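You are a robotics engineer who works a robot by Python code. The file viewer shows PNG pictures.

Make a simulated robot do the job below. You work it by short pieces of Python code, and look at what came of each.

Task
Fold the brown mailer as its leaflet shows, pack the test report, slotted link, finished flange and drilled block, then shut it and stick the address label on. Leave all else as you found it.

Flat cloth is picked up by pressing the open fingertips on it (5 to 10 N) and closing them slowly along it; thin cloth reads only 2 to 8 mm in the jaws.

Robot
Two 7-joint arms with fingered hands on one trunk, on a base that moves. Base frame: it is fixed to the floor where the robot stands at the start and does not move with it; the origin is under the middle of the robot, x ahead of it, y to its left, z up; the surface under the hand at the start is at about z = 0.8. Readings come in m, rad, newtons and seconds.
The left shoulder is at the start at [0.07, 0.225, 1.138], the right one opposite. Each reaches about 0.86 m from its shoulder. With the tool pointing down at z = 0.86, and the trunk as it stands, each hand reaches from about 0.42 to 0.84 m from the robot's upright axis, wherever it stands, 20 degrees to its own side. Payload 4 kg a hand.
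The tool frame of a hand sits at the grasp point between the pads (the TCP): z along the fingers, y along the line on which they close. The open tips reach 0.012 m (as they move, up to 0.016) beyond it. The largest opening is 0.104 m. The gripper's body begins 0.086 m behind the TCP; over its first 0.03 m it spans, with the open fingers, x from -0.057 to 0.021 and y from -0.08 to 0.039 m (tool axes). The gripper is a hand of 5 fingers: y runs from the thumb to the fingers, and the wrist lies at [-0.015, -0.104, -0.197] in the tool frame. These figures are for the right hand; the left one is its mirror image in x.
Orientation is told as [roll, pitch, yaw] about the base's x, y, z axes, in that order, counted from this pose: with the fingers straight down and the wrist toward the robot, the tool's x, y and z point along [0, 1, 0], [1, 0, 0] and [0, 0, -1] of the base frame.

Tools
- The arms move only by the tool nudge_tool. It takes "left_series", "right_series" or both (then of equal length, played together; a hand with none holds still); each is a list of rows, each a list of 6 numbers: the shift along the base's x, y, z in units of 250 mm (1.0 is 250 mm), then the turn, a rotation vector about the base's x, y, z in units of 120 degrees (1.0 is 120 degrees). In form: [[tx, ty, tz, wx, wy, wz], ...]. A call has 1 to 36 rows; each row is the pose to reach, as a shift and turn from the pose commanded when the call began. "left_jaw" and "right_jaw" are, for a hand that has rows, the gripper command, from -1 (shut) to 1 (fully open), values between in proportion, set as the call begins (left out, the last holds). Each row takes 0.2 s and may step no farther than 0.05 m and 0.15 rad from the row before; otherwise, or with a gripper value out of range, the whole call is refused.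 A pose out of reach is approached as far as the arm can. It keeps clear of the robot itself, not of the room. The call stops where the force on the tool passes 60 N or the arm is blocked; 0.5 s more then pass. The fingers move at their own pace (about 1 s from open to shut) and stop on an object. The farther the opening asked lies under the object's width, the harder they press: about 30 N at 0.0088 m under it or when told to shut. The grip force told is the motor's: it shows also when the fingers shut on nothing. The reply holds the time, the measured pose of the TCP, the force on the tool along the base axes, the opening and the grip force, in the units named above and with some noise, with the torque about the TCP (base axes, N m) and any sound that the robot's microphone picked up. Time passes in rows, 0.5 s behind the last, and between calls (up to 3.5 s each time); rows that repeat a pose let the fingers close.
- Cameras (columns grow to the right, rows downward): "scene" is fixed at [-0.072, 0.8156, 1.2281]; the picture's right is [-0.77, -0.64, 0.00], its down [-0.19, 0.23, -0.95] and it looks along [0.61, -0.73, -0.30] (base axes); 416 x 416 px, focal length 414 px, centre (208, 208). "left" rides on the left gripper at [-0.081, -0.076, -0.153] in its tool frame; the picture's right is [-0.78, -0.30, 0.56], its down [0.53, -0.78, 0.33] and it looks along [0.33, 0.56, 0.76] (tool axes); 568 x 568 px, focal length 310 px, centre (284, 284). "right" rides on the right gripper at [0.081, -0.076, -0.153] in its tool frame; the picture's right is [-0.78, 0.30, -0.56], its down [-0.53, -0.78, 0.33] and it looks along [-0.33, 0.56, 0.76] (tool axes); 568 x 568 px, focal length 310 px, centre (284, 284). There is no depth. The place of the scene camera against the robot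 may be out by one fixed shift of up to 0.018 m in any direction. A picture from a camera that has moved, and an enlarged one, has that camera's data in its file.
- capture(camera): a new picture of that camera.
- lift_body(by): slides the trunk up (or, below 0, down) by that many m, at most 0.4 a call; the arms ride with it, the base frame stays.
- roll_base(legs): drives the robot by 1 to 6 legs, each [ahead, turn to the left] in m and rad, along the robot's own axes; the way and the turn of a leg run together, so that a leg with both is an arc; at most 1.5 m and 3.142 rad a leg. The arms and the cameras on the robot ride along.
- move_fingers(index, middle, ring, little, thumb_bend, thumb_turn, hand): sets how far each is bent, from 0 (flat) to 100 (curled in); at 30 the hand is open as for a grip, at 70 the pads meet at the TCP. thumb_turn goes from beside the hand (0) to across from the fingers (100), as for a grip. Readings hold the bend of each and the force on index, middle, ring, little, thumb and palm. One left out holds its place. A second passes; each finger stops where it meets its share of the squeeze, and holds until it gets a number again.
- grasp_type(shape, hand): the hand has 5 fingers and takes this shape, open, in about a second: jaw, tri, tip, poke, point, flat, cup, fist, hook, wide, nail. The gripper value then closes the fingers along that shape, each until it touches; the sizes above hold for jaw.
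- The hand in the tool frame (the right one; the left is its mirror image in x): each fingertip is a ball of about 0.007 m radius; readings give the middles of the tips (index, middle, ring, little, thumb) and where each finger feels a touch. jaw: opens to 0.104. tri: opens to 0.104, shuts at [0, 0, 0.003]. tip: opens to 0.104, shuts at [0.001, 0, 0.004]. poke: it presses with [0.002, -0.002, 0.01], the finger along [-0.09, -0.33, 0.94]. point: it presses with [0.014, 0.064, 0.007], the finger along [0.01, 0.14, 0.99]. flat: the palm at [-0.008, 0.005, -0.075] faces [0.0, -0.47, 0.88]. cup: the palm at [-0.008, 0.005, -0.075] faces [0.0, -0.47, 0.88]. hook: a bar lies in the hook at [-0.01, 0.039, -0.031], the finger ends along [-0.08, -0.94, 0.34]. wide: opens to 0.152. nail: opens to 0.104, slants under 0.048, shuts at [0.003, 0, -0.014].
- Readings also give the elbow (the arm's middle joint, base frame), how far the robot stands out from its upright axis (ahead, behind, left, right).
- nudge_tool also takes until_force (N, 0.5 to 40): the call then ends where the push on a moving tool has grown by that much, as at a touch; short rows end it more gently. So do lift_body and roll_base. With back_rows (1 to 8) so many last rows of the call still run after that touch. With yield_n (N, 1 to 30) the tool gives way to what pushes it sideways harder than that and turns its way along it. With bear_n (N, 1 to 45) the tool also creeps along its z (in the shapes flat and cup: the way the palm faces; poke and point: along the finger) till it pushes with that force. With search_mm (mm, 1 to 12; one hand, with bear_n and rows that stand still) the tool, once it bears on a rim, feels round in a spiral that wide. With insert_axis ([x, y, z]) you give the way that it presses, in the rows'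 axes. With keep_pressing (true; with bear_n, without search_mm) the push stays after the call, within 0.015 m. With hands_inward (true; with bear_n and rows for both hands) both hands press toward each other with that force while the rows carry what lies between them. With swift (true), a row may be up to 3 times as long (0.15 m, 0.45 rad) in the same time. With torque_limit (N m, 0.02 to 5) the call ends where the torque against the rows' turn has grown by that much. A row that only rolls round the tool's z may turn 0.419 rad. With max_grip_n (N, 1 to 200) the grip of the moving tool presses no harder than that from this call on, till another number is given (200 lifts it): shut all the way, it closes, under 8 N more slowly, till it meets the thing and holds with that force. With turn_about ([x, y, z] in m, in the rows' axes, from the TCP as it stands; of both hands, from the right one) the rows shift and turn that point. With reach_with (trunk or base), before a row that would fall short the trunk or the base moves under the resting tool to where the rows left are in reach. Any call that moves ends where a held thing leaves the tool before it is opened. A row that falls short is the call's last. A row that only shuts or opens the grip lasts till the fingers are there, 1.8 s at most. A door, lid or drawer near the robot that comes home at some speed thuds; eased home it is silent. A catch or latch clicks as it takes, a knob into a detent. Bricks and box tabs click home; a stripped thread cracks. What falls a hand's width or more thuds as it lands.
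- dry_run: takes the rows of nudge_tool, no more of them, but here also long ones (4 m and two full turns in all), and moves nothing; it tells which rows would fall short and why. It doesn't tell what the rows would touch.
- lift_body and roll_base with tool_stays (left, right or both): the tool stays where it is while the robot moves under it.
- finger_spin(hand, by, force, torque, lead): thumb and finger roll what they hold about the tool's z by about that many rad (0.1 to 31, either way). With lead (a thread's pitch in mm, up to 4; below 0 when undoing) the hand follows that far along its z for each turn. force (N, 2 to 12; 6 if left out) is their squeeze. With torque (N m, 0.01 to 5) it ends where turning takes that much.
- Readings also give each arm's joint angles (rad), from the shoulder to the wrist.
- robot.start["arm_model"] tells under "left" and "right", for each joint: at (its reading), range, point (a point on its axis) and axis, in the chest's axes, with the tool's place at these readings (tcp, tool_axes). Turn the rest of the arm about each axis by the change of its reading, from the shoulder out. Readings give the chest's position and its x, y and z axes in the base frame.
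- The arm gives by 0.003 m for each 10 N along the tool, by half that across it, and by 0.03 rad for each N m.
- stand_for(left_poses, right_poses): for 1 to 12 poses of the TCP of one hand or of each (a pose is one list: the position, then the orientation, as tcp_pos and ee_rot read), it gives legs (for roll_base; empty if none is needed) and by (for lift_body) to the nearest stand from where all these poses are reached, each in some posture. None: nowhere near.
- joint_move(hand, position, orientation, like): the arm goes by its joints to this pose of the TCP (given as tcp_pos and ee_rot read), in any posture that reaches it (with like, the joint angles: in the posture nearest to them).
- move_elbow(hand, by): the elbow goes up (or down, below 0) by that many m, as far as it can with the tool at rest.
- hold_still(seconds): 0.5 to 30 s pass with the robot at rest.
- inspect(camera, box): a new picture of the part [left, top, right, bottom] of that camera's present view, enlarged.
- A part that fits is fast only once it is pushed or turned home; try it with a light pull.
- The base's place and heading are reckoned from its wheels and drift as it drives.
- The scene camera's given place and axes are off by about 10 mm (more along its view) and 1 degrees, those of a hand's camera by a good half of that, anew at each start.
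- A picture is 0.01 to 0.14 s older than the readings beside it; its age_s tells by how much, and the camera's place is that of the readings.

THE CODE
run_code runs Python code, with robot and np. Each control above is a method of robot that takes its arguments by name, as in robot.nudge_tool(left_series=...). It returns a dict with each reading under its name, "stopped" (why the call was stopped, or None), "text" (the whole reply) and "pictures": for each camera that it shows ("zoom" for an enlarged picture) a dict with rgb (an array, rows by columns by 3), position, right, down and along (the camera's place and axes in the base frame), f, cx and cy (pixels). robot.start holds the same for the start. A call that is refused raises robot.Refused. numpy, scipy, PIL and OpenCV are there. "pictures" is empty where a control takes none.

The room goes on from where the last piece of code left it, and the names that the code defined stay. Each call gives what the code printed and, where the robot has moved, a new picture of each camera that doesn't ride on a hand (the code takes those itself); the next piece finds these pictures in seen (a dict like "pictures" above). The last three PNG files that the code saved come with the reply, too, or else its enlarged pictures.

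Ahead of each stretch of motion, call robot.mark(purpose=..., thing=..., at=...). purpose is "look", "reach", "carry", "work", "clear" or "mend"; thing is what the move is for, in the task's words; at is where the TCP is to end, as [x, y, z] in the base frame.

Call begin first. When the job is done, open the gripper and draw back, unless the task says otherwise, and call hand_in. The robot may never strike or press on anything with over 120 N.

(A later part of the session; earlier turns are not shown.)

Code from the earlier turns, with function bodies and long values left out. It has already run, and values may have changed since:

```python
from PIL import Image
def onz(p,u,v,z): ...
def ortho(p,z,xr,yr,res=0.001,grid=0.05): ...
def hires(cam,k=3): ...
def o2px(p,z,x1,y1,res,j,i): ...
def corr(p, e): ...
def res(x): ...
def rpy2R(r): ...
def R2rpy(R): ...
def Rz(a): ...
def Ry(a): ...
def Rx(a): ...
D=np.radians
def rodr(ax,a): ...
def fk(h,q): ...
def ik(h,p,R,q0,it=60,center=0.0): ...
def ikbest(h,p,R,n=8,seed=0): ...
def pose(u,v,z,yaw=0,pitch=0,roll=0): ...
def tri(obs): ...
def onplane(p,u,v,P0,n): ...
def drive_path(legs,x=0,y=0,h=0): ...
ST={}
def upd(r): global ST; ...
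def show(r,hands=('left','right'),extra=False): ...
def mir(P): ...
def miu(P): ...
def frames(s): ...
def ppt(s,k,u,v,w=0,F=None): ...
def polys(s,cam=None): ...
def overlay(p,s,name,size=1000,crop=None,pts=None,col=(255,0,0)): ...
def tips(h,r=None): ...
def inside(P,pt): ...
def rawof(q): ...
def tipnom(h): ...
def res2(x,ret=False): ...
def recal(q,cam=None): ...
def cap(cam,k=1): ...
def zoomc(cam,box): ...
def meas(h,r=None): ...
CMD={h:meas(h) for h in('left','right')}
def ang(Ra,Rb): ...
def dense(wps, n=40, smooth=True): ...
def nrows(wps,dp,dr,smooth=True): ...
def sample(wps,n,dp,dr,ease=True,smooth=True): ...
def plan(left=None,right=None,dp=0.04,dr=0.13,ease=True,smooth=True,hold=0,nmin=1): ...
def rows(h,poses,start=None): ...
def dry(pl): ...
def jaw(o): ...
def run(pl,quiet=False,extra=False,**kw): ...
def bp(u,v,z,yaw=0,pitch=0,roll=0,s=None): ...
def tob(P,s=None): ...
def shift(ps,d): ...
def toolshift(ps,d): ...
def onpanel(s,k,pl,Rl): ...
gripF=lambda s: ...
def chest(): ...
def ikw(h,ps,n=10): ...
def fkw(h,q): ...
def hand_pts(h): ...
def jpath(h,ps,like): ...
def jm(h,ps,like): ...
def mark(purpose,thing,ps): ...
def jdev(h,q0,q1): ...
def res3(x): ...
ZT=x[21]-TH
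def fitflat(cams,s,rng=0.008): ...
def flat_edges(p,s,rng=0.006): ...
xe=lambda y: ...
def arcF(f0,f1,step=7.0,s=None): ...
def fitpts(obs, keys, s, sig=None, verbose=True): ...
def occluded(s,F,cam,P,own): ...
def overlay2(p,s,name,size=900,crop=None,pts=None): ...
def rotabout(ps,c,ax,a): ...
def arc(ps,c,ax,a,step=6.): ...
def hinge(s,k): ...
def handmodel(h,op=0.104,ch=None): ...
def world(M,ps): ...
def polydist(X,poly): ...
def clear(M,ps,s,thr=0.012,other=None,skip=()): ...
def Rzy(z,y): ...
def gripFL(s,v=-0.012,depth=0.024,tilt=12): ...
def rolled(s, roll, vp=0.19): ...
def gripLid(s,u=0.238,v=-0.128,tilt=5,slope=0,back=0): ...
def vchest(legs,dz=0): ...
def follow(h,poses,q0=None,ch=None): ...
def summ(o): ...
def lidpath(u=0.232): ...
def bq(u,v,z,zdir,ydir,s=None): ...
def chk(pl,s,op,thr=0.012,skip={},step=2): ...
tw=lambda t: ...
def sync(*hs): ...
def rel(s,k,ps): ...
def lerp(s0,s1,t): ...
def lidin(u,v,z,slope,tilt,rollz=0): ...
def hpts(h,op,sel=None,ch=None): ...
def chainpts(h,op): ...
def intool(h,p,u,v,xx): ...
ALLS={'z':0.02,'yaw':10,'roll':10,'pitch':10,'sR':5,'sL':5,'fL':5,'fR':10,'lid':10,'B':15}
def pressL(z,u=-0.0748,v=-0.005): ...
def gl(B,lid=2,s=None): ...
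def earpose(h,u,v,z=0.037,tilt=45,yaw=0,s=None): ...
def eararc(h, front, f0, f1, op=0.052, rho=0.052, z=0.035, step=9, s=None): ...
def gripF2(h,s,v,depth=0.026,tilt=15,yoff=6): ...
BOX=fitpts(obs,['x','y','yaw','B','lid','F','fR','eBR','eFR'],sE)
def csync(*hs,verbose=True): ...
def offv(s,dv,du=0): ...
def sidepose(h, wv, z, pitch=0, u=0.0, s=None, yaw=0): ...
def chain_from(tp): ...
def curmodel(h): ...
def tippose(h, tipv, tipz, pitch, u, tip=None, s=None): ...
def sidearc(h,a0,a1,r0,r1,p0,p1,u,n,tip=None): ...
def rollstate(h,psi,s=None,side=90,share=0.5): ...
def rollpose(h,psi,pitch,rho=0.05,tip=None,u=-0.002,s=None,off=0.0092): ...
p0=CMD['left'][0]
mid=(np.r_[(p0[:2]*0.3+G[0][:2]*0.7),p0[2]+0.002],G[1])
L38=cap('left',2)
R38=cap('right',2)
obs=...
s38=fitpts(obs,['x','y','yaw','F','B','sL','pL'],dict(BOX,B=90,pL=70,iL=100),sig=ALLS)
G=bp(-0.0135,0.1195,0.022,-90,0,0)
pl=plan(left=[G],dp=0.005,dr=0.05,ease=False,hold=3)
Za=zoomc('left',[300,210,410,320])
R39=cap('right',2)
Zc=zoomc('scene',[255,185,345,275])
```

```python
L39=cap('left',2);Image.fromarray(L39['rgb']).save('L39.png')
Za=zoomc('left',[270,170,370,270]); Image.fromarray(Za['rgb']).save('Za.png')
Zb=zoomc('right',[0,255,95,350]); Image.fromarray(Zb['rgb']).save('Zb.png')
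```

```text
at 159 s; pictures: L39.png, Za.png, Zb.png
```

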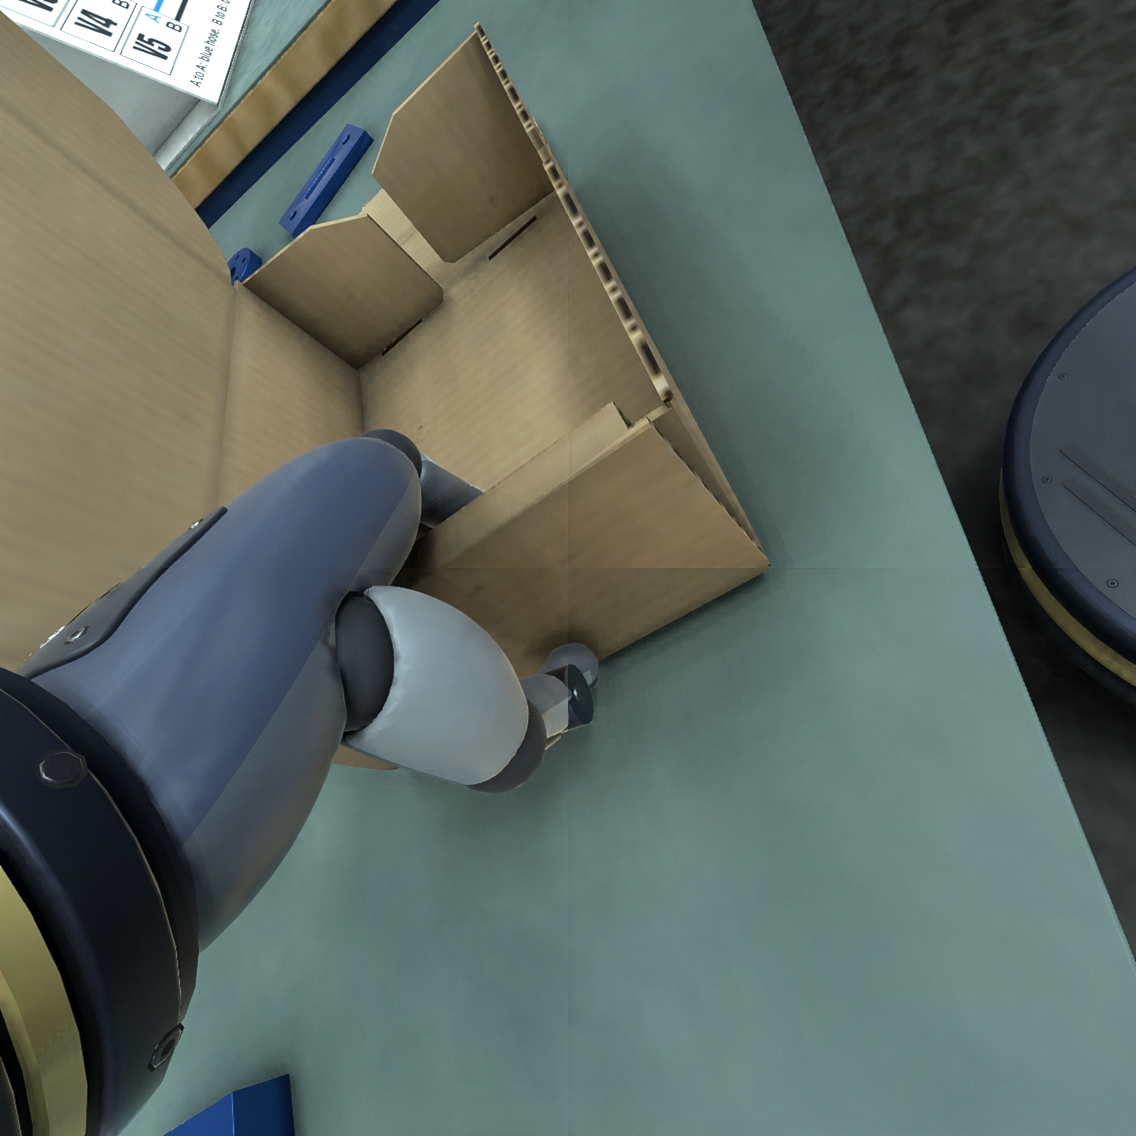

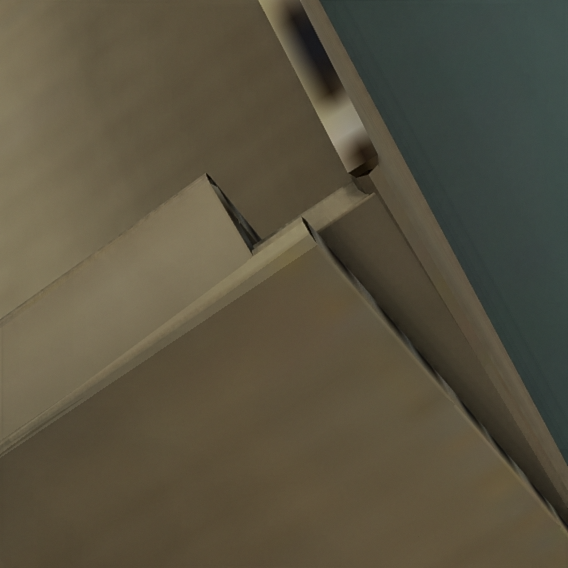

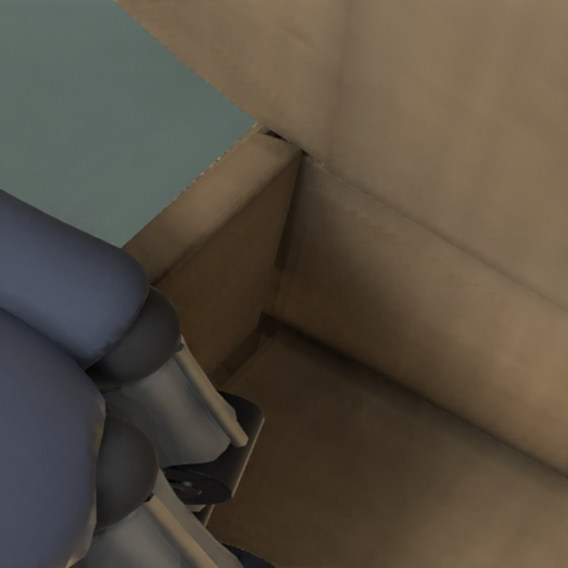

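```python
obs=[(L39,('sL',-0.0801,0.122,-0.0011),(770,566)),(L39,('sL',-0.0801,0.2013,0),(651,421)),(Za,('pL',-0.0758,0.208,-0.0011),(208,176)),(Za,('sL',-0.0801,0.2013,0),(312,232)),
(L39,('F',-0.1568,0.1204),(668,400)),(L39,('F',-0.1568,-0.1204),(478,26)),
(L39,('base',-0.0256,-0.1165),(490,259)),(L39,('base',-0.0581,-0.1165),(536,217)),(L39,('base',0.0581,-0.1165),(383,353)),(L39,('base',0.0256,-0.1165),(421,320)),
(R39,('base',-0.0256,-0.1165),(354,971)),(R39,('base',-0.0581,-0.1165),(327,1037)),(R39,('B',0.1568,-0.1204),(484,789)),
(Zb,('iL',0.0758,0.208,-0.0011),(302,152)),(Zb,('iL',0.0732,0.2839,-0.0011),(263,313)),(Zb,('sL',0.0801,0.2013,-0.0011),(259,124))]
s39=fitpts(obs,['x','y','z','yaw','roll','F','B','sL','pL','iL'],dict(BOX,B=90,pL=60,iL=120,roll=2,z=BOX['z']+0.004),sig=dict(ALLS,z=0.01,roll=5))
q=overlay2(Za,s39,'o1.png',900); q=overlay2(Zb,s39,'o2.png',900)
```

```text
{'x': 0.4044, 'y': -0.1968, 'z': 0.8035, 'yaw': 5.8, 'roll': 1.3, 'F': 85.2, 'B': 92.2, 'sL': 89.4, 'pL': 54.7, 'iL': 125.0} res mm [0.8 0.7 0.8 0.5 0.6 2.7 0.4 0.6 1.5 0.8 0.4 0.6 2.9 1.  3.5 1.5]
at 159 s; pictures: o1.png, o2.png
```

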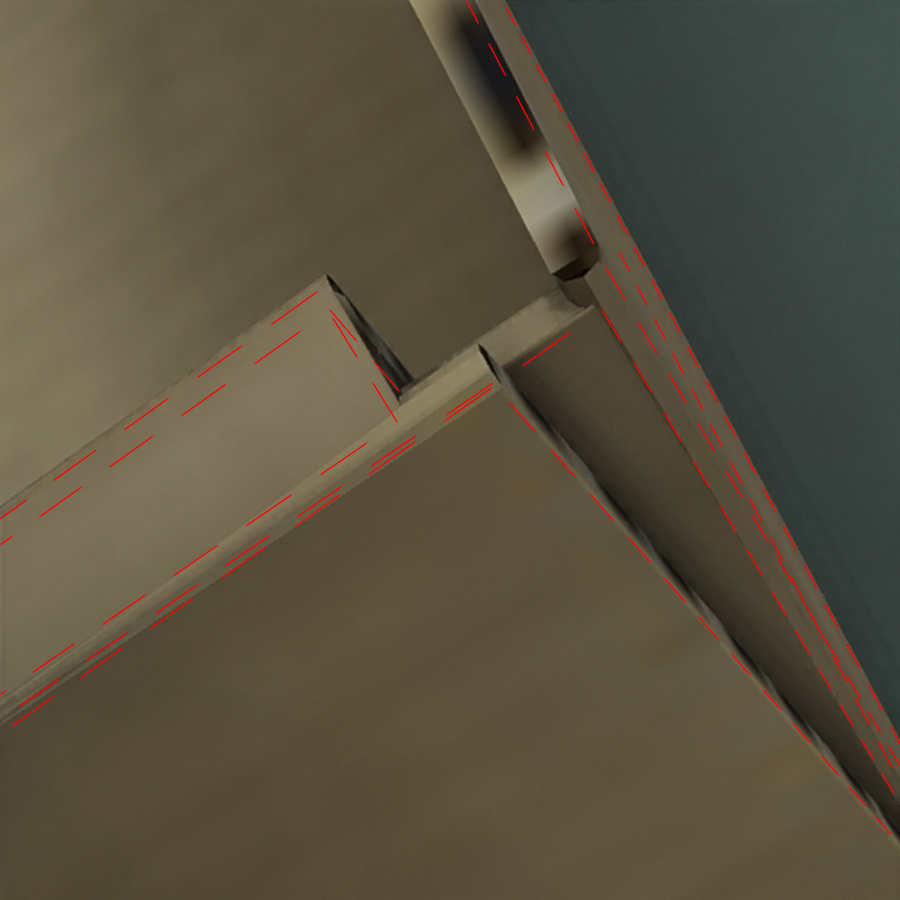

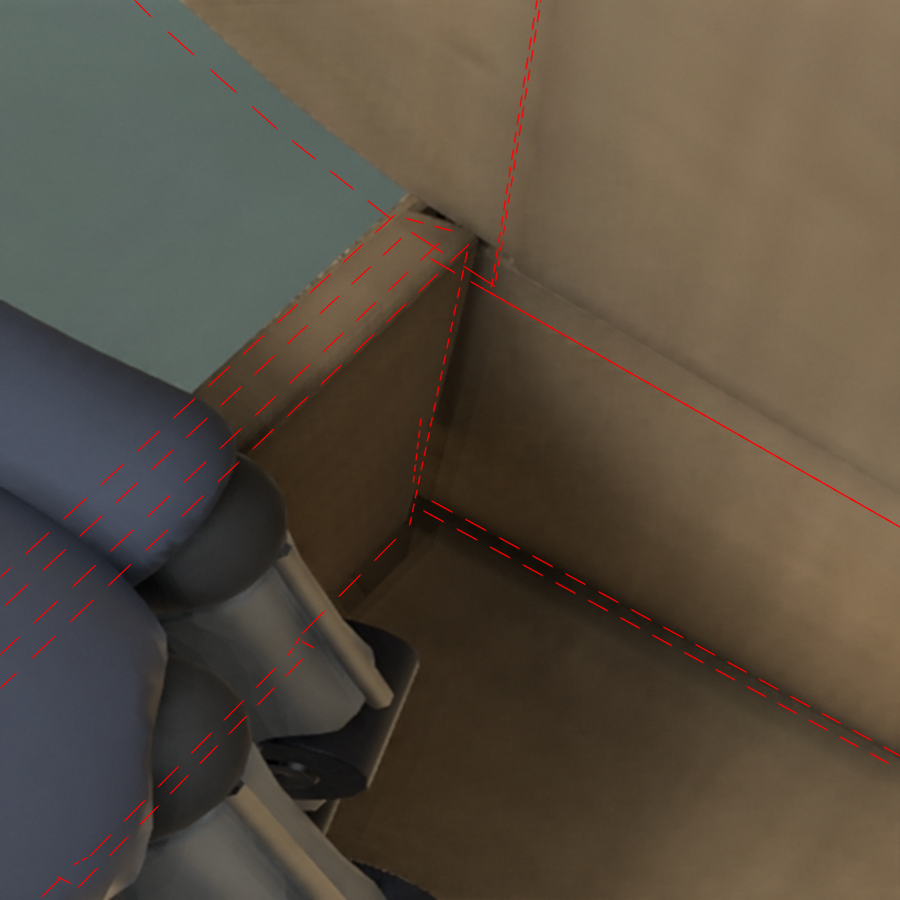

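```python
csync('left')
W=[shift(CMD['left'],[0,0,-0.014])]
pl=plan(left=W,dp=0.0035,dr=0.05,ease=False)
print(len(pl['left']))
r=run(pl,until_force=16,extra=True)
print(tob(tips('left')).round(4))
Za=zoomc('left',[270,170,370,270]); Image.fromarray(Za['rgb']).save('Za.png')
Zb=zoomc('right',[0,255,95,350]); Image.fromarray(Zb['rgb']).save('Zb.png')
Zc=zoomc('scene',[255,185,345,275]); Image.fromarray(Zc['rgb']).save('Zc.png')
```

```text
cmd-meas left [-0.7  0.3 -0.4] [-0.2 -0.3 -0.3]
5
  resync left 0.0103 0.006
t 161.3 stopped: stopped in row 5 (left hand): the force on the tool changed by as much as was asked; the commanded pose now lies on the row's line, as far along as the tool got
  left p [ 0.376  -0.0721  0.8174] rpy [ -0.2  -0.4 -81.2] F [-0.4, 2.2, 3.6] T [0.01, 0.03, -0.06] op 0.0143 g 25.2 ff [12.3, 3.0, 1.0, 1.0, 18.5, 0.1]
    q [0.904, 0.522, -1.152, 1.459, 1.517, -1.121, -0.935] elbow [0.1124, 0.1984, 1.0323] bend [66.0, 65.0, 63.0, 64.0, 66.0, 100.0] 
    tips [[-0.0054, 0.0133, 0.0036], [0.01, 0.0153, 0.0008], [0.0271, 0.0165, -0.0004], [0.0418, 0.018, -0.0121], [-0.0003, -0.0046, 0.0006]]
   left_touch : [[-0.0062, 0.0089, 0.0049], [0.0111, 0.0101, 0.0016], [0.0284, 0.0112, -0.0003], [0.0428, 0.0117, -0.0128], [-0.0014, 0.0005, 0.0011]]
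   left joints allow a turn about the tool's z of : [2.269, -2.443]
  >> ["left joints allow a turn about the tool's z of: [2.269, -2.443]", "stopped in row 5 (left hand): the force on the tool changed by as much as was asked; the commanded pose now lies on the row's line, as far along as the tool got"]
[[-0.0189  0.1075  0.014 ]
 [-0.0034  0.1059  0.0168]
 [ 0.0137  0.1051  0.0179]
 [ 0.0285  0.1041  0.0296]
 [-0.0142  0.1256  0.0169]]
at 161 s; pictures: scene, Za.png, Zb.png, Zc.png
```

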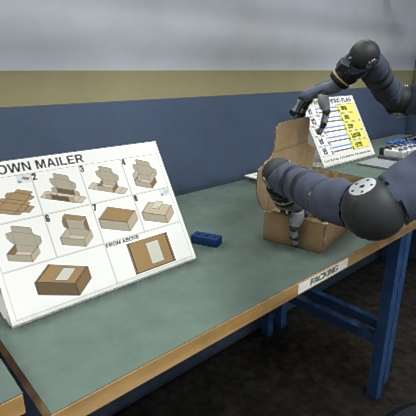

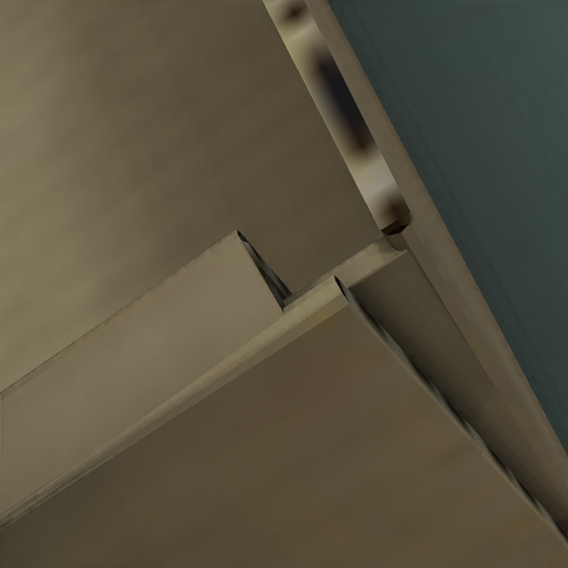

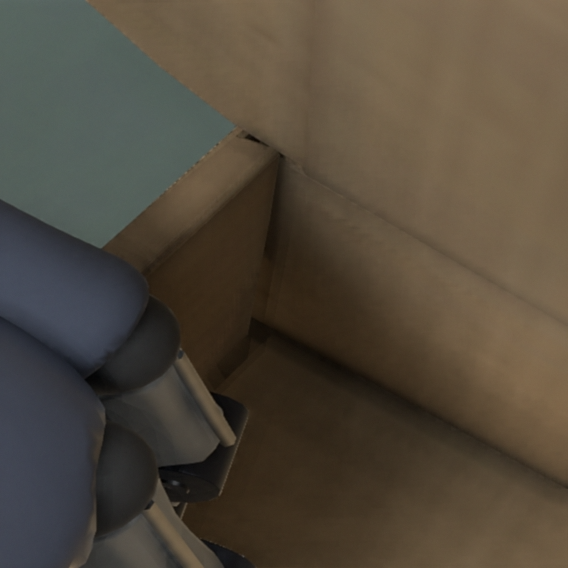

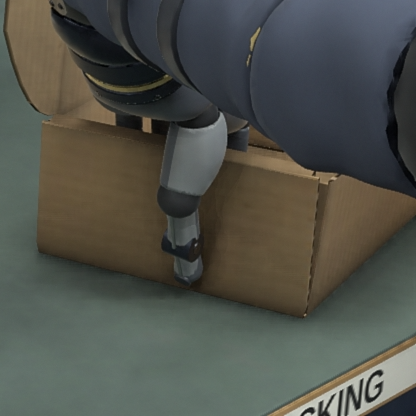

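```python
def avgzoom(cam,box,n=6):
    Z=[zoomc(cam,box) for _ in range(n)]; z=dict(Z[0]); z['rgb']=np.mean([q['rgb'] for q in Z],0); return z
def enh(im,crop,size=1000,lo=1,hi=99.5):
    a=np.array(im,float)[crop[1]:crop[3],crop[0]:crop[2]]; l,h=np.percentile(a,[lo,hi]); a=np.clip((a-l)/(h-l),0,1)**0.8*255
    return Image.fromarray(a.astype(np.uint8)).resize((size,int(size*a.shape[0]/a.shape[1])),Image.BICUBIC)
Zb=avgzoom('right',[0,255,95,350])
enh(Zb['rgb'],(130,110,410,430),900).save('e1.png')
Za=avgzoom('left',[280,180,375,275])
enh(Za['rgb'],(120,110,420,380),900).save('e2.png')
Zd=zoomc('scene',[0,220,70,290]); Image.fromarray(Zd['rgb']).resize((900,900),Image.BICUBIC).save('e3.png')
```

```text
at 161 s; pictures: e1.png, e2.png, e3.png
```

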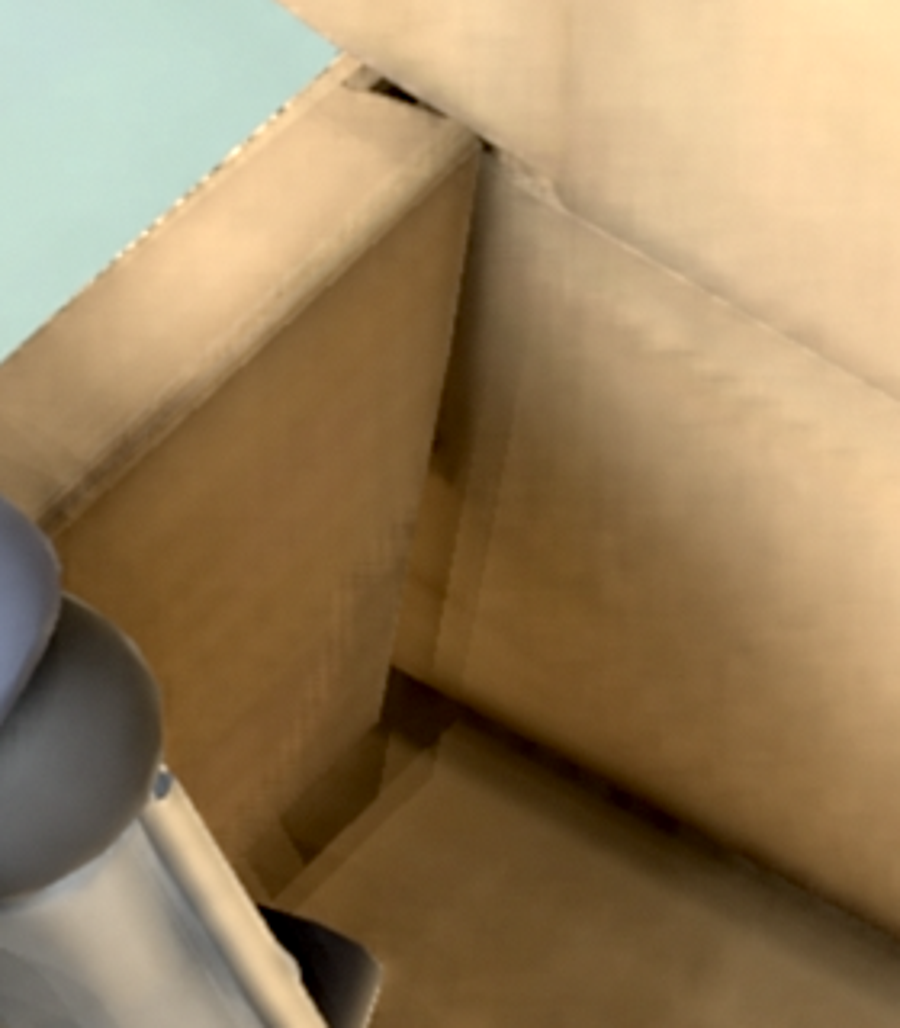

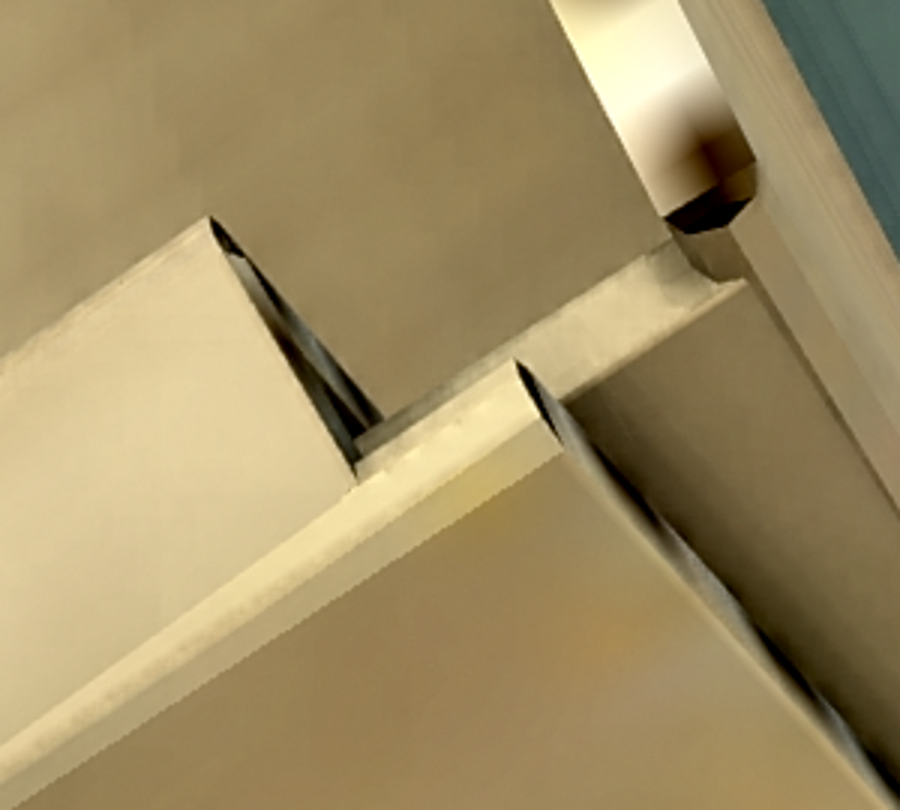

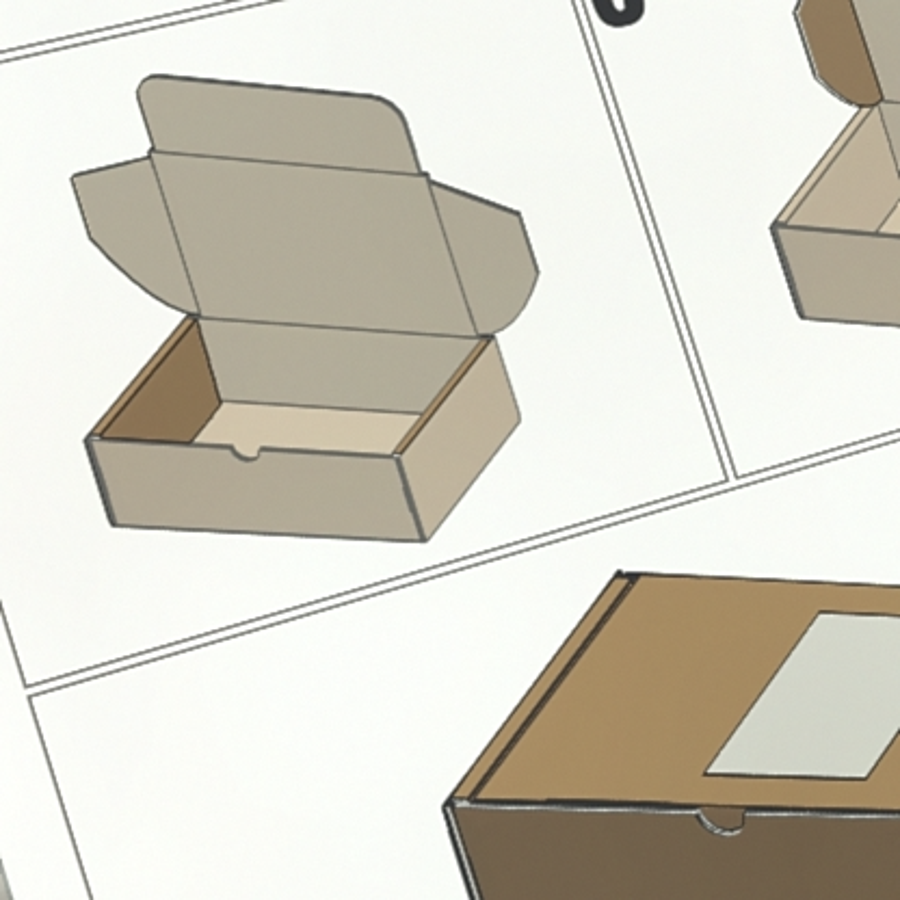

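```python
L40=cap('left',2); R40=cap('right',2)
Image.fromarray(L40['rgb']).save('L40.png'); Image.fromarray(R40['rgb']).save('R40.png')
e2=lambda x,y:(120+x/3,110+y/3); e1=lambda x,y:(130+x*280/900,110+y*280/900)
obs=[(Za,('pL',-0.0758,0.208,-0.0011),e2(210,217)),(Za,('sL',-0.0801,0.2013,0),e2(540,405)),(Za,('F',-0.1568,0.1204),e2(712,200)),
(Zb,('iL',0.0758,0.208,-0.0011),e1(482,145)),(Zb,('iL',0.0732,0.2839,-0.0011),e1(380,720)),(Zb,('iL',0.0552,0.2868,-0.0011),e1(305,865))]
print(tob(meas('left')[0]))
p,R=meas('left'); print('touch pts',tob(np.array(ST['left_touch'])@R.T+p).round(4))
```

```text
[-0.0138  0.121   0.0175]
touch pts [[-0.0198  0.1119  0.0127]
 [-0.0024  0.1111  0.0159]
 [ 0.0149  0.1105  0.0178]
 [ 0.0293  0.1104  0.0302]
 [-0.0152  0.1204  0.0164]]
at 161 s; pictures: L40.png, R40.png
```

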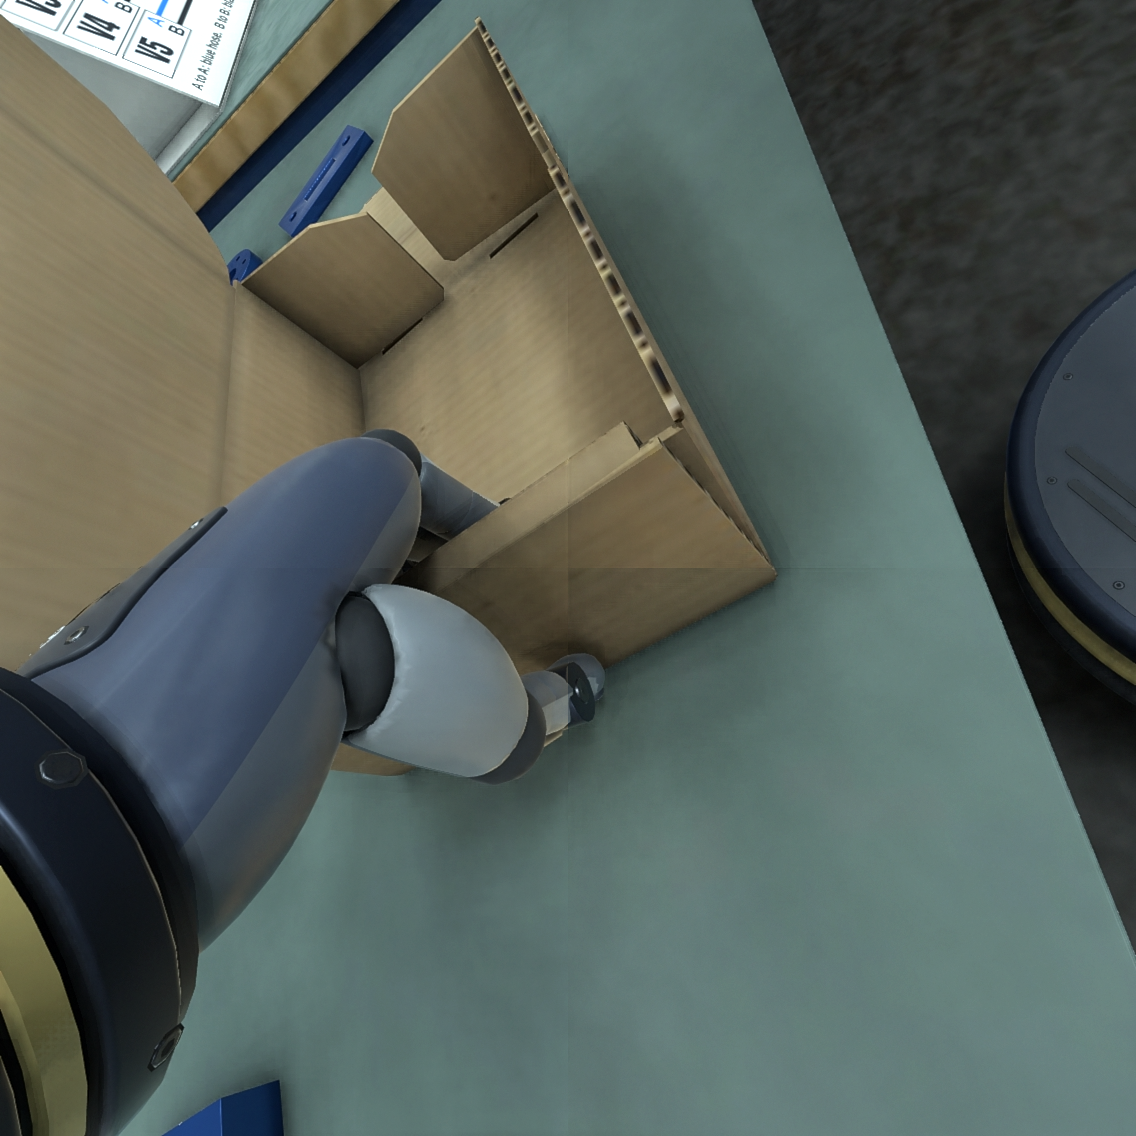

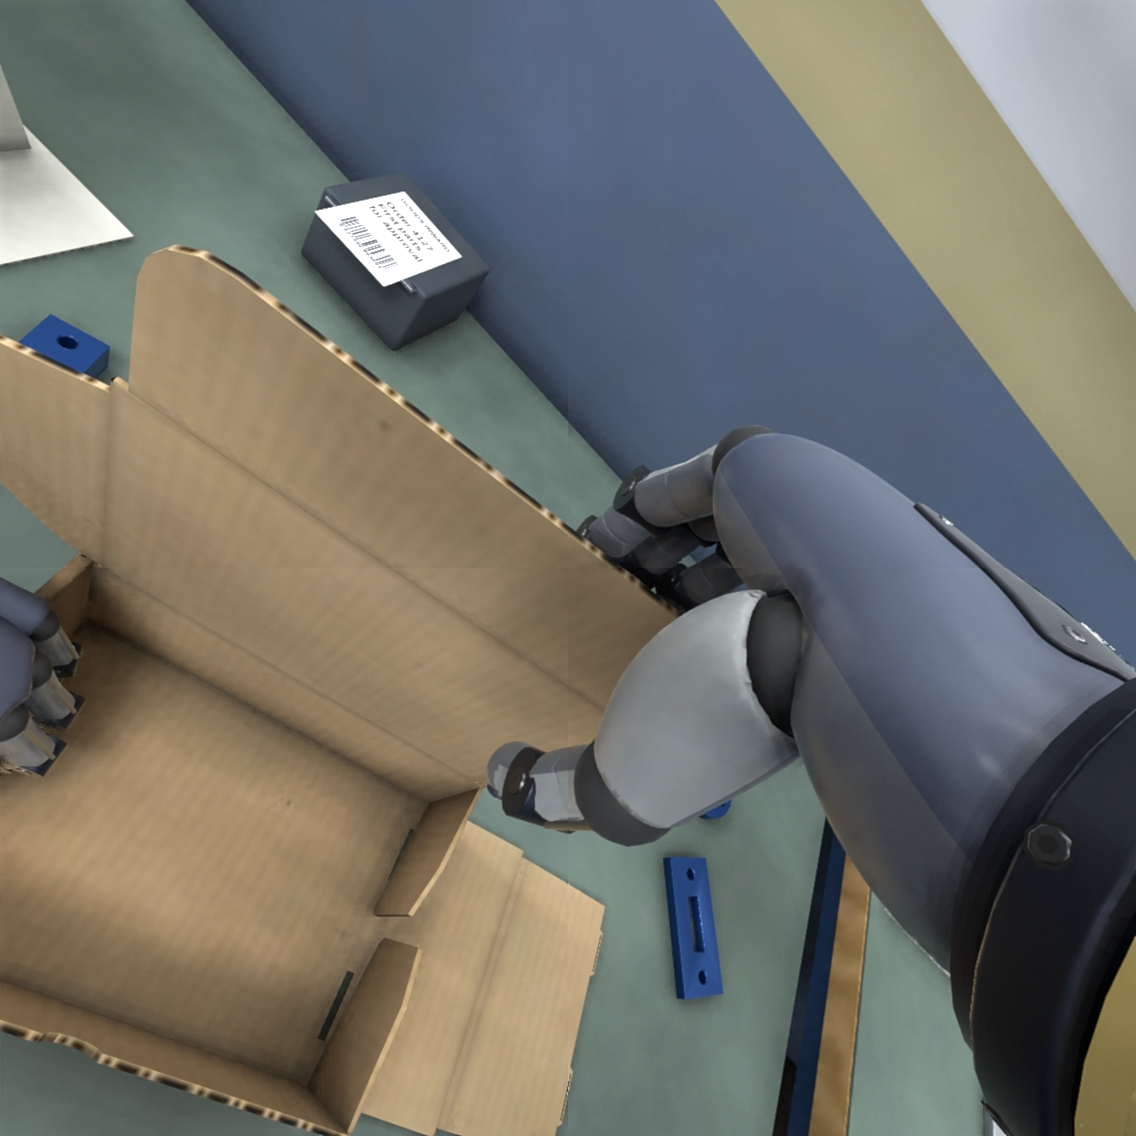

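```python
obs+= [(L40,('sL',-0.0801,0.122,-0.0011),(776,576)),(L40,('F',-0.1568,-0.1204),(479,20)),
(L40,('base',-0.0256,-0.1165),(492,257)),(L40,('base',-0.0581,-0.1165),(537,215)),(L40,('base',0.0581,-0.1165),(383,352)),(L40,('base',0.0256,-0.1165),(422,320)),
(R40,('base',-0.0256,-0.1165),(350,972)),(R40,('base',-0.0581,-0.1165),(322,1038)),(R40,('B',0.1568,-0.1204),(480,788)),(R40,('iR',0.0732,-0.2839),(604,906))]
s40=fitpts(obs,['x','y','yaw','F','B','sL','pL','iL'],dict(BOX,B=90,pL=60,iL=120,roll=0),sig=ALLS)
print('touch pts',tob(np.array(ST['left_touch'])@R.T+p,s40).round(4))
BOX.update(s40)
ML=curmodel('left'); MP=handmodel('right',0.0)
PK=np.array([0.002,-0.002,0.003])
def poke(u,v,z,yaw,pitch,roll=0,s=None):
    p,R=bp(u,v,z,yaw,pitch,roll,s); return p-R@PK,R
for yaw in (0,15,30,45,60):
  for pitch in (20,30):
    P=poke(-0.064,0.1165,0.0925,yaw,pitch)
    W=[shift(CMD['right'],[0,0,0.045]),(CMD['right'][0]+[-0.09,0.02,0.03],CMD['right'][1]),shift(P,[-0.01,-0.01,0.06]),P]
    pl=plan(right=W)
    print(yaw,pitch,P[0].round(3),clear(MP,P,BOX,0.012,(ML,CMD['left'])),summ(follow('right',pl['right'])))
```

```text
{'x': 0.4031, 'y': -0.1951, 'yaw': 5.3, 'F': 85.4, 'B': 92.1, 'sL': 89.5, 'pL': 51.7, 'iL': 128.3} res mm [ 0.9  0.1  1.   0.8  1.4 10.5  1.8  2.4  0.5  1.3  1.6  0.9  1.1  0.2  3.1  0.2]
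touch pts [[-0.0212  0.1157  0.0127]
 [-0.0039  0.1156  0.0159]
 [ 0.0134  0.1155  0.0178]
 [ 0.0279  0.116   0.0302]
 [-0.0169  0.1244  0.0164]]
0 20 [ 0.33  -0.087  0.896] F:thumb2 8, eFL:thumbtip 6, sL:thumbtip 4, pL:thumbtip -2, iL:thumbtip -2, hands:mid2-palm 1 ('margin 0.15 err 0.0000 step 0.21', array([ 1.54,  0.66, -1.29,  2.02,  0.92, -1.68,  1.32]), array([ 1.29,  0.09, -1.87,  1.95,  0.3 , -1.86,  2.  ]))
0 30 [ 0.329 -0.087  0.896] F:thumb2 6, eFL:thumbtip 5, sL:thumbtip 4, pL:thumbtip -3, iL:thumbtip -3, hands:idx2-palm 5 ('margin 0.02 err 0.0000 step 0.24', array([ 1.54,  0.66, -1.29,  2.02,  0.92, -1.68,  1.32]), array([ 1.07,  0.1 , -1.8 ,  1.94, -0.1 , -1.96,  1.82]))
15 20 [ 0.33  -0.087  0.896] F:thumb2 9, eFL:thumbtip 6, sL:thumbtip 5, pL:thumbtip -1, iL:thumbtip -1, hands:mid2-palm -4 ('margin 0.22 err 0.0000 step 0.21', array([ 1.54,  0.66, -1.29,  2.02,  0.92, -1.68,  1.32]), array([ 1.07,  0.27, -1.67,  2.05,  0.04, -1.65,  1.6 ]))
15 30 [ 0.329 -0.087  0.896] F:thumb2 6, eFL:thumbtip 6, sL:thumbtip 5, pL:thumbtip -2, iL:thumbtip -2, hands:mid2-palm 2 ('margin 0.18 err 0.0000 step 0.27', array([ 1.54,  0.66, -1.29,  2.02,  0.92, -1.68,  1.32]), array([ 0.75,  0.29, -1.5 ,  2.06, -0.39, -1.6 ,  1.38]))
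30 20 [ 0.33  -0.086  0.896] F:thumb2 10, eFL:thumbtip 7, sL:thumbtip 6, pL:thumbtip -1, iL:thumbtip -1, hands:mid1-palm -5 ('margin 0.19 err 0.0000 step 0.22', array([ 1.54,  0.66, -1.29,  2.02,  0.92, -1.68,  1.32]), array([ 0.97,  0.41, -1.55,  2.1 ,  0.03, -1.35,  1.33]))
30 30 [ 0.33  -0.087  0.896] F:thumb2 6, eFL:thumbtip 6, sL:thumbtip 5, pL:thumbtip -1, iL:thumbtip -1, hands:mid2-palm -0 ('margin 0.13 err 0.0000 step 0.26', array([ 1.54,  0.66, -1.29,  2.02,  0.92, -1.68,  1.32]), array([ 0.75,  0.44, -1.46,  2.12, -0.29, -1.27,  1.27]))
45 20 [ 0.331 -0.086  0.896] F:thumb2 11, eFL:thumbtip 7, sL:idxtip 6, pL:thumbtip 0, iL:thumbtip 0, hands:ring2-palm -9 ('margin 0.17 err 0.0000 step 0.21', array([ 1.54,  0.66, -1.29,  2.02,  0.92, -1.68,  1.32]), array([ 0.94,  0.52, -1.47,  2.1 ,  0.16, -1.04,  1.07]))
45 30 [ 0.33  -0.086  0.896] F:thumb2 8, eFL:thumbtip 7, sL:thumbtip 6, pL:thumbtip -1, iL:thumbtip -1, hands:ring2-palm -5 ('margin 0.12 err 0.0000 step 0.21', array([ 1.54,  0.66, -1.29,  2.02,  0.92, -1.68,  1.32]), array([ 0.79,  0.57, -1.43,  2.12, -0.13, -0.92,  1.13]))
60 20 [ 0.331 -0.085  0.896] eFL:thumbtip 8, sL:idxtip 7, pL:thumbtip 0, iL:thumbtip 0, hands:ring2-palm -13 ('margin 0.17 err 0.0000 step 0.21', array([ 1.54,  0.66, -1.29,  2.02,  0.92, -1.68,  1.32]), array([ 0.95,  0.59, -1.42,  2.04,  0.44, -0.76,  0.72]))
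60 30 [ 0.33  -0.086  0.896] F:thumb2 10, eFL:thumbtip 7, sL:thumbtip 6, pL:thumbtip -1, iL:thumbtip -1, hands:ring2-palm -9 ('margin 0.12 err 0.0000 step 0.21', array([ 1.54,  0.66, -1.29,  2.02,  0.92, -1.68,  1.32]), array([ 0.83,  0.65, -1.39,  2.05,  0.17, -0.58,  0.84]))
at 161 s; pictures: none, as the robot has not moved
```

```python
csync('left')
T=tips('left'); c=(T[0]+T[4])/2; axv=Rz(D(BOX['yaw']))@[0,1,0]
P0=CMD['left']
A=arc(P0,c,axv,-22,step=4.5)
A.append(shift(A[-1],[0,0,-0.002])); A.append(shift(A[-1],[0,0,-0.002]))
for a in A[::2]: print(tob(a[0]).round(4), 'palm edge',tob(a[0]+a[1]@[-0.018,0.008,-0.0734]).round(4), clear(ML,a,BOX,0.004,(curmodel('right'),CMD['right']),skip=('iL','sL','eFL','eBL')))
print(summ(follow('left',A)))
dry({'left':A})
```

```text
cmd-meas left [-0.3  0.7 -2.7] [0.3 0.1 0.3]
[-0.0158  0.1258  0.015 ] palm edge [-0.0385  0.1168  0.087 ] base:idxtip 2, pL:palm 0
[-0.0157  0.1258  0.0154] palm edge [-0.0492  0.1168  0.083 ] table:idxtip 4, base:idxtip 2, pL:palm -2
[-0.0158  0.1258  0.0158] palm edge [-0.0592  0.1168  0.0775] table:idxtip 4, base:idxtip 2, pL:palm -6
[-0.0158  0.1258  0.0118] palm edge [-0.0592  0.1168  0.0735] table:idxtip -0, base:idxtip -2, pL:palm -10
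('margin 0.76 err 0.0000 step 0.08', array([ 0.88,  0.55, -1.15,  1.53,  1.45, -1.07, -0.92]), array([ 0.73,  0.64, -1.1 ,  1.74,  1.15, -0.85, -0.91]))
every row is in reach
left fingertips at the last pose, as now bent (base frame): [[0.374, -0.085, 0.806], [0.389, -0.085, 0.815], [0.403, -0.084, 0.822], [0.413, -0.083, 0.839], [0.374, -0.067, 0.812]]
at 161 s; pictures: scene
```

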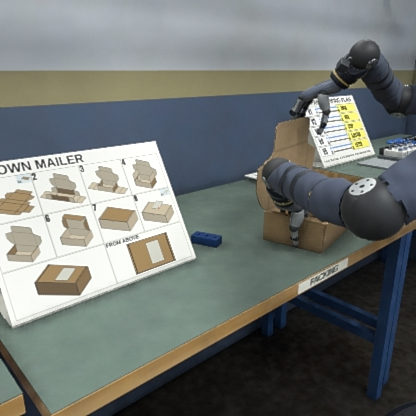

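```python
A=arc(P0,c,axv,-22,step=3.7)
mark('work','brown mailer: left inner side wall',A[-1])
r=run({'left':A},left_jaw=-1,max_grip_n=7,until_force=26,extra=True)
print(tob(tips('left')).round(4))
L41=cap('left',2); Image.fromarray(L41['rgb']).save('L41.png')
Zb=avgzoom('right',[0,255,95,350],3); enh(Zb['rgb'],(60,60,460,500),800).save('e1.png')
Zc=zoomc('scene',[255,185,345,275]); Image.fromarray(Zc['rgb']).save('Zc.png')
```

```text
err left [ 0.1 -0.7  2.1] 0.4
t 163.0 stopped: None
  left p [ 0.3758 -0.0721  0.8178] rpy [ 21.8  -1.8 -81.6] F [-0.3, -2.0, 3.1] T [-0.03, 0.02, 0.0] op 0.0132 g 6.9 ff [4.9, 0.0, 0.3, 0.2, 3.2, 0.0]
    q [0.778, 0.66, -1.155, 1.751, 1.18, -0.822, -0.887] elbow [0.0639, 0.2271, 1.0169] bend [67.0, 64.0, 64.0, 65.0, 66.0, 100.0] 
    tips [[-0.006, 0.0117, 0.0038], [0.0102, 0.0158, 0.003], [0.0284, 0.0163, 0.0], [0.0426, 0.0163, -0.0119], [-0.0003, -0.0076, 0.0025]]
   left_touch : [[-0.0057, 0.0087, 0.0045], None, None, None, [-0.0005, -0.002, 0.0023]]
   left joints allow a turn about the tool's z of : [3.491, -1.92]
  >> ["left joints allow a turn about the tool's z of: [3.491, -1.92]"]
[[-0.0193  0.1129  0.0125]
 [-0.0044  0.1099  0.0194]
 [ 0.0114  0.1105  0.0289]
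 [ 0.0202  0.1115  0.0452]
 [-0.0155  0.1326  0.0152]]
at 163 s; pictures: scene, L41.png, e1.png, Zc.png
```

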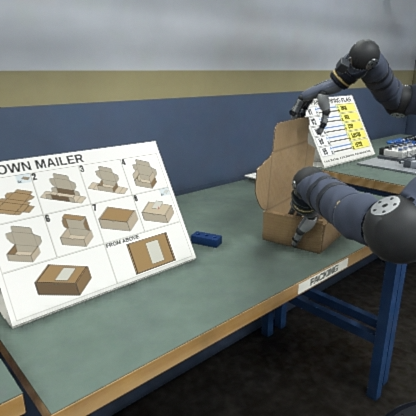

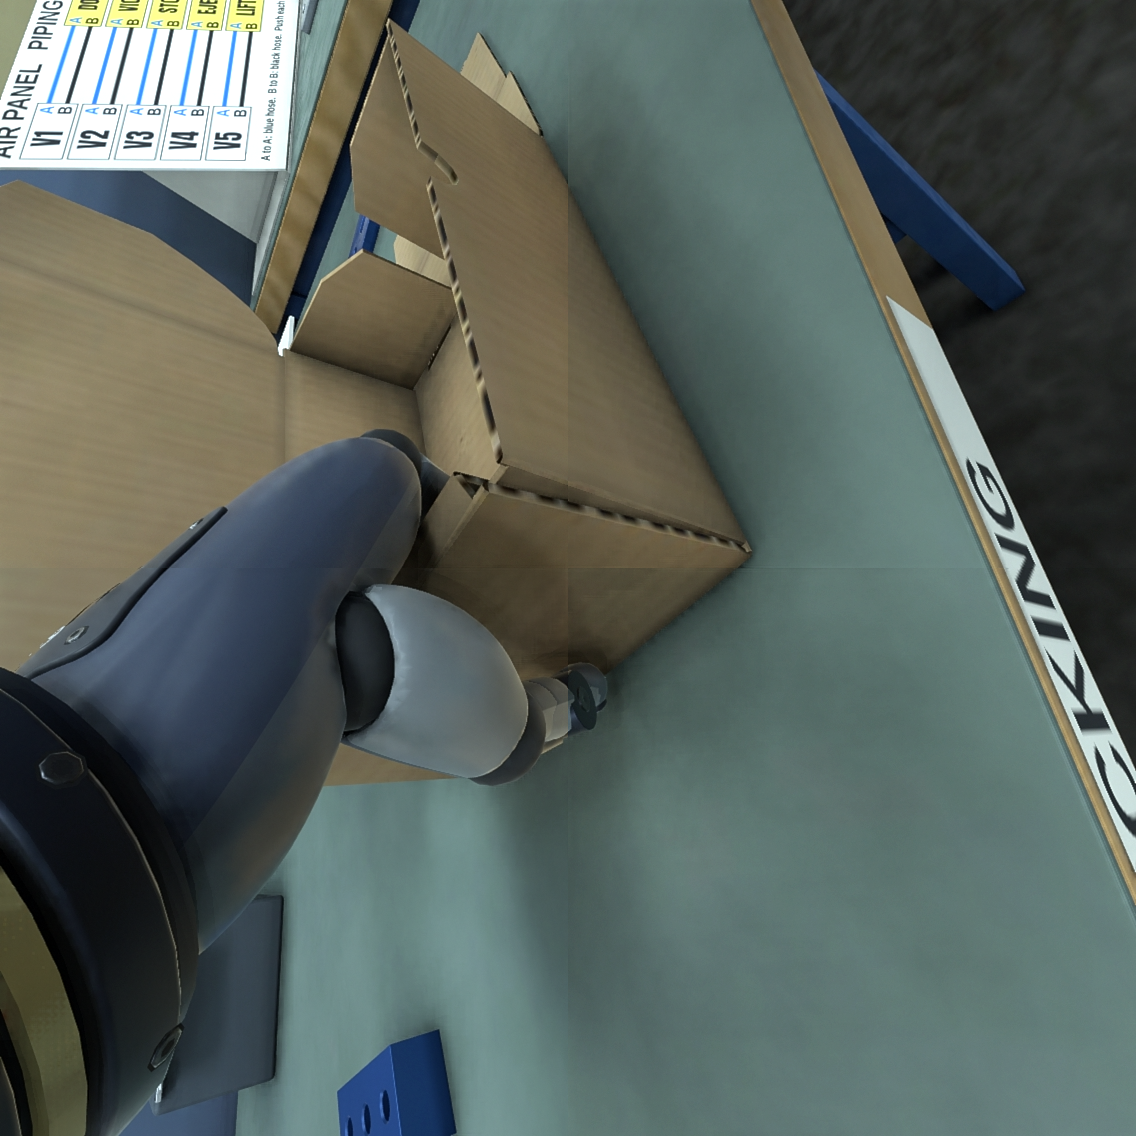

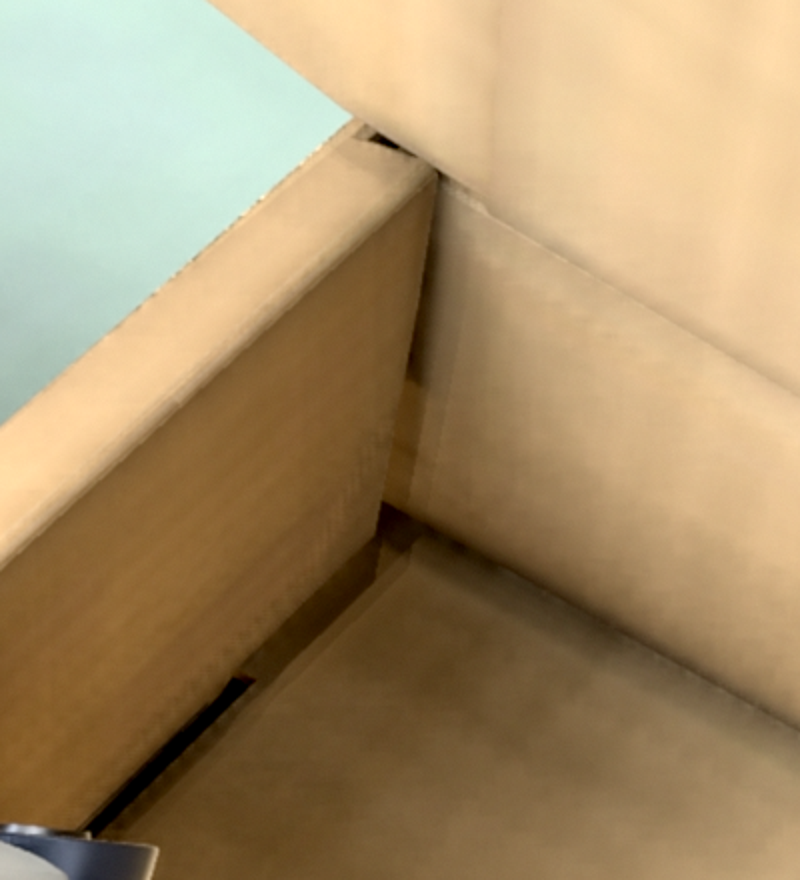

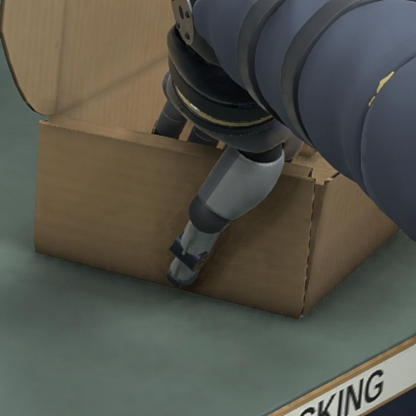

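```python
Za=avgzoom('left',[190,195,285,290],4)
enh(Za['rgb'],(130,150,430,420),1000).save('e2.png')
q=overlay2(Za,BOX,'o1.png',1000)
print(r['text'])
```

```text
time: 163.0
left_tcp_pos: [0.3758, -0.0721, 0.8178]
left_ee_rot: [0.38, -0.031, -1.424]
left_ft_force: [-0.3, -2.0, 3.1]
left_ft_torque: [-0.03, 0.02, 0.0]
left_opening: 0.0132
left_gripper_force: 6.9
left_shape: wide
left_bend: [67.0, 64.0, 64.0, 65.0, 66.0, 100.0]
left_finger forces: [4.9, 0.0, 0.3, 0.2, 3.2, 0.0]
left_fingertips: [[-0.006, 0.0117, 0.0038], [0.0102, 0.0158, 0.003], [0.0284, 0.0163, 0.0], [0.0426, 0.0163, -0.0119], [-0.0003, -0.0076, 0.0025]]
left_touch: [[-0.0057, 0.0087, 0.0045], -, -, -, [-0.0005, -0.002, 0.0023]]
left_joint angles: [0.778, 0.66, -1.155, 1.751, 1.18, -0.822, -0.887]
left_elbow: [0.0639, 0.2271, 1.0169]
right_tcp_pos: [0.4488, -0.2321, 1.0789]
right_ee_rot: [0.001, -0.099, 0.129]
right_ft_force: [-0.2, -0.4, -0.9]
right_ft_torque: [0.05, -0.03, -0.01]
right_opening: 0.0503
right_gripper_force: 0.0
right_shape: jaw
right_bend: [50.0, 50.0, 51.0, 51.0, 51.0, 100.0]
right_finger forces: [0.1, 0.0, 0.0, 0.0, 0.1, 0.0]
right_fingertips: [[0.005, 0.0329, 0.0039], [-0.0109, 0.0328, 0.0038], [-0.0268, 0.0332, 0.0005], [-0.044, 0.0349, -0.0119], [-0.0001, -0.0331, 0.0034]]
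right_joint angles: [1.299, 0.595, -1.058, 2.035, 0.756, -1.799, 1.201]
right_elbow: [0.3139, -0.5479, 1.1406]
left joints allow a turn about the tool's z of: [3.491, -1.92]
trunk travel left (down, up): [-0.702, 0.238]
robot x, y, heading: [-0.1096, -0.2311, 0.214]
stands out: [0.609, 0.27, 0.489, 0.471]
chest position: [-0.1096, -0.2327, 1.2065]
chest axes: [[0.9774, 0.2116, 0.0001], [-0.2116, 0.9774, 0.0], [-0.0001, -0.0001, 1.0]]
at 163 s; pictures: e2.png, o1.png
```

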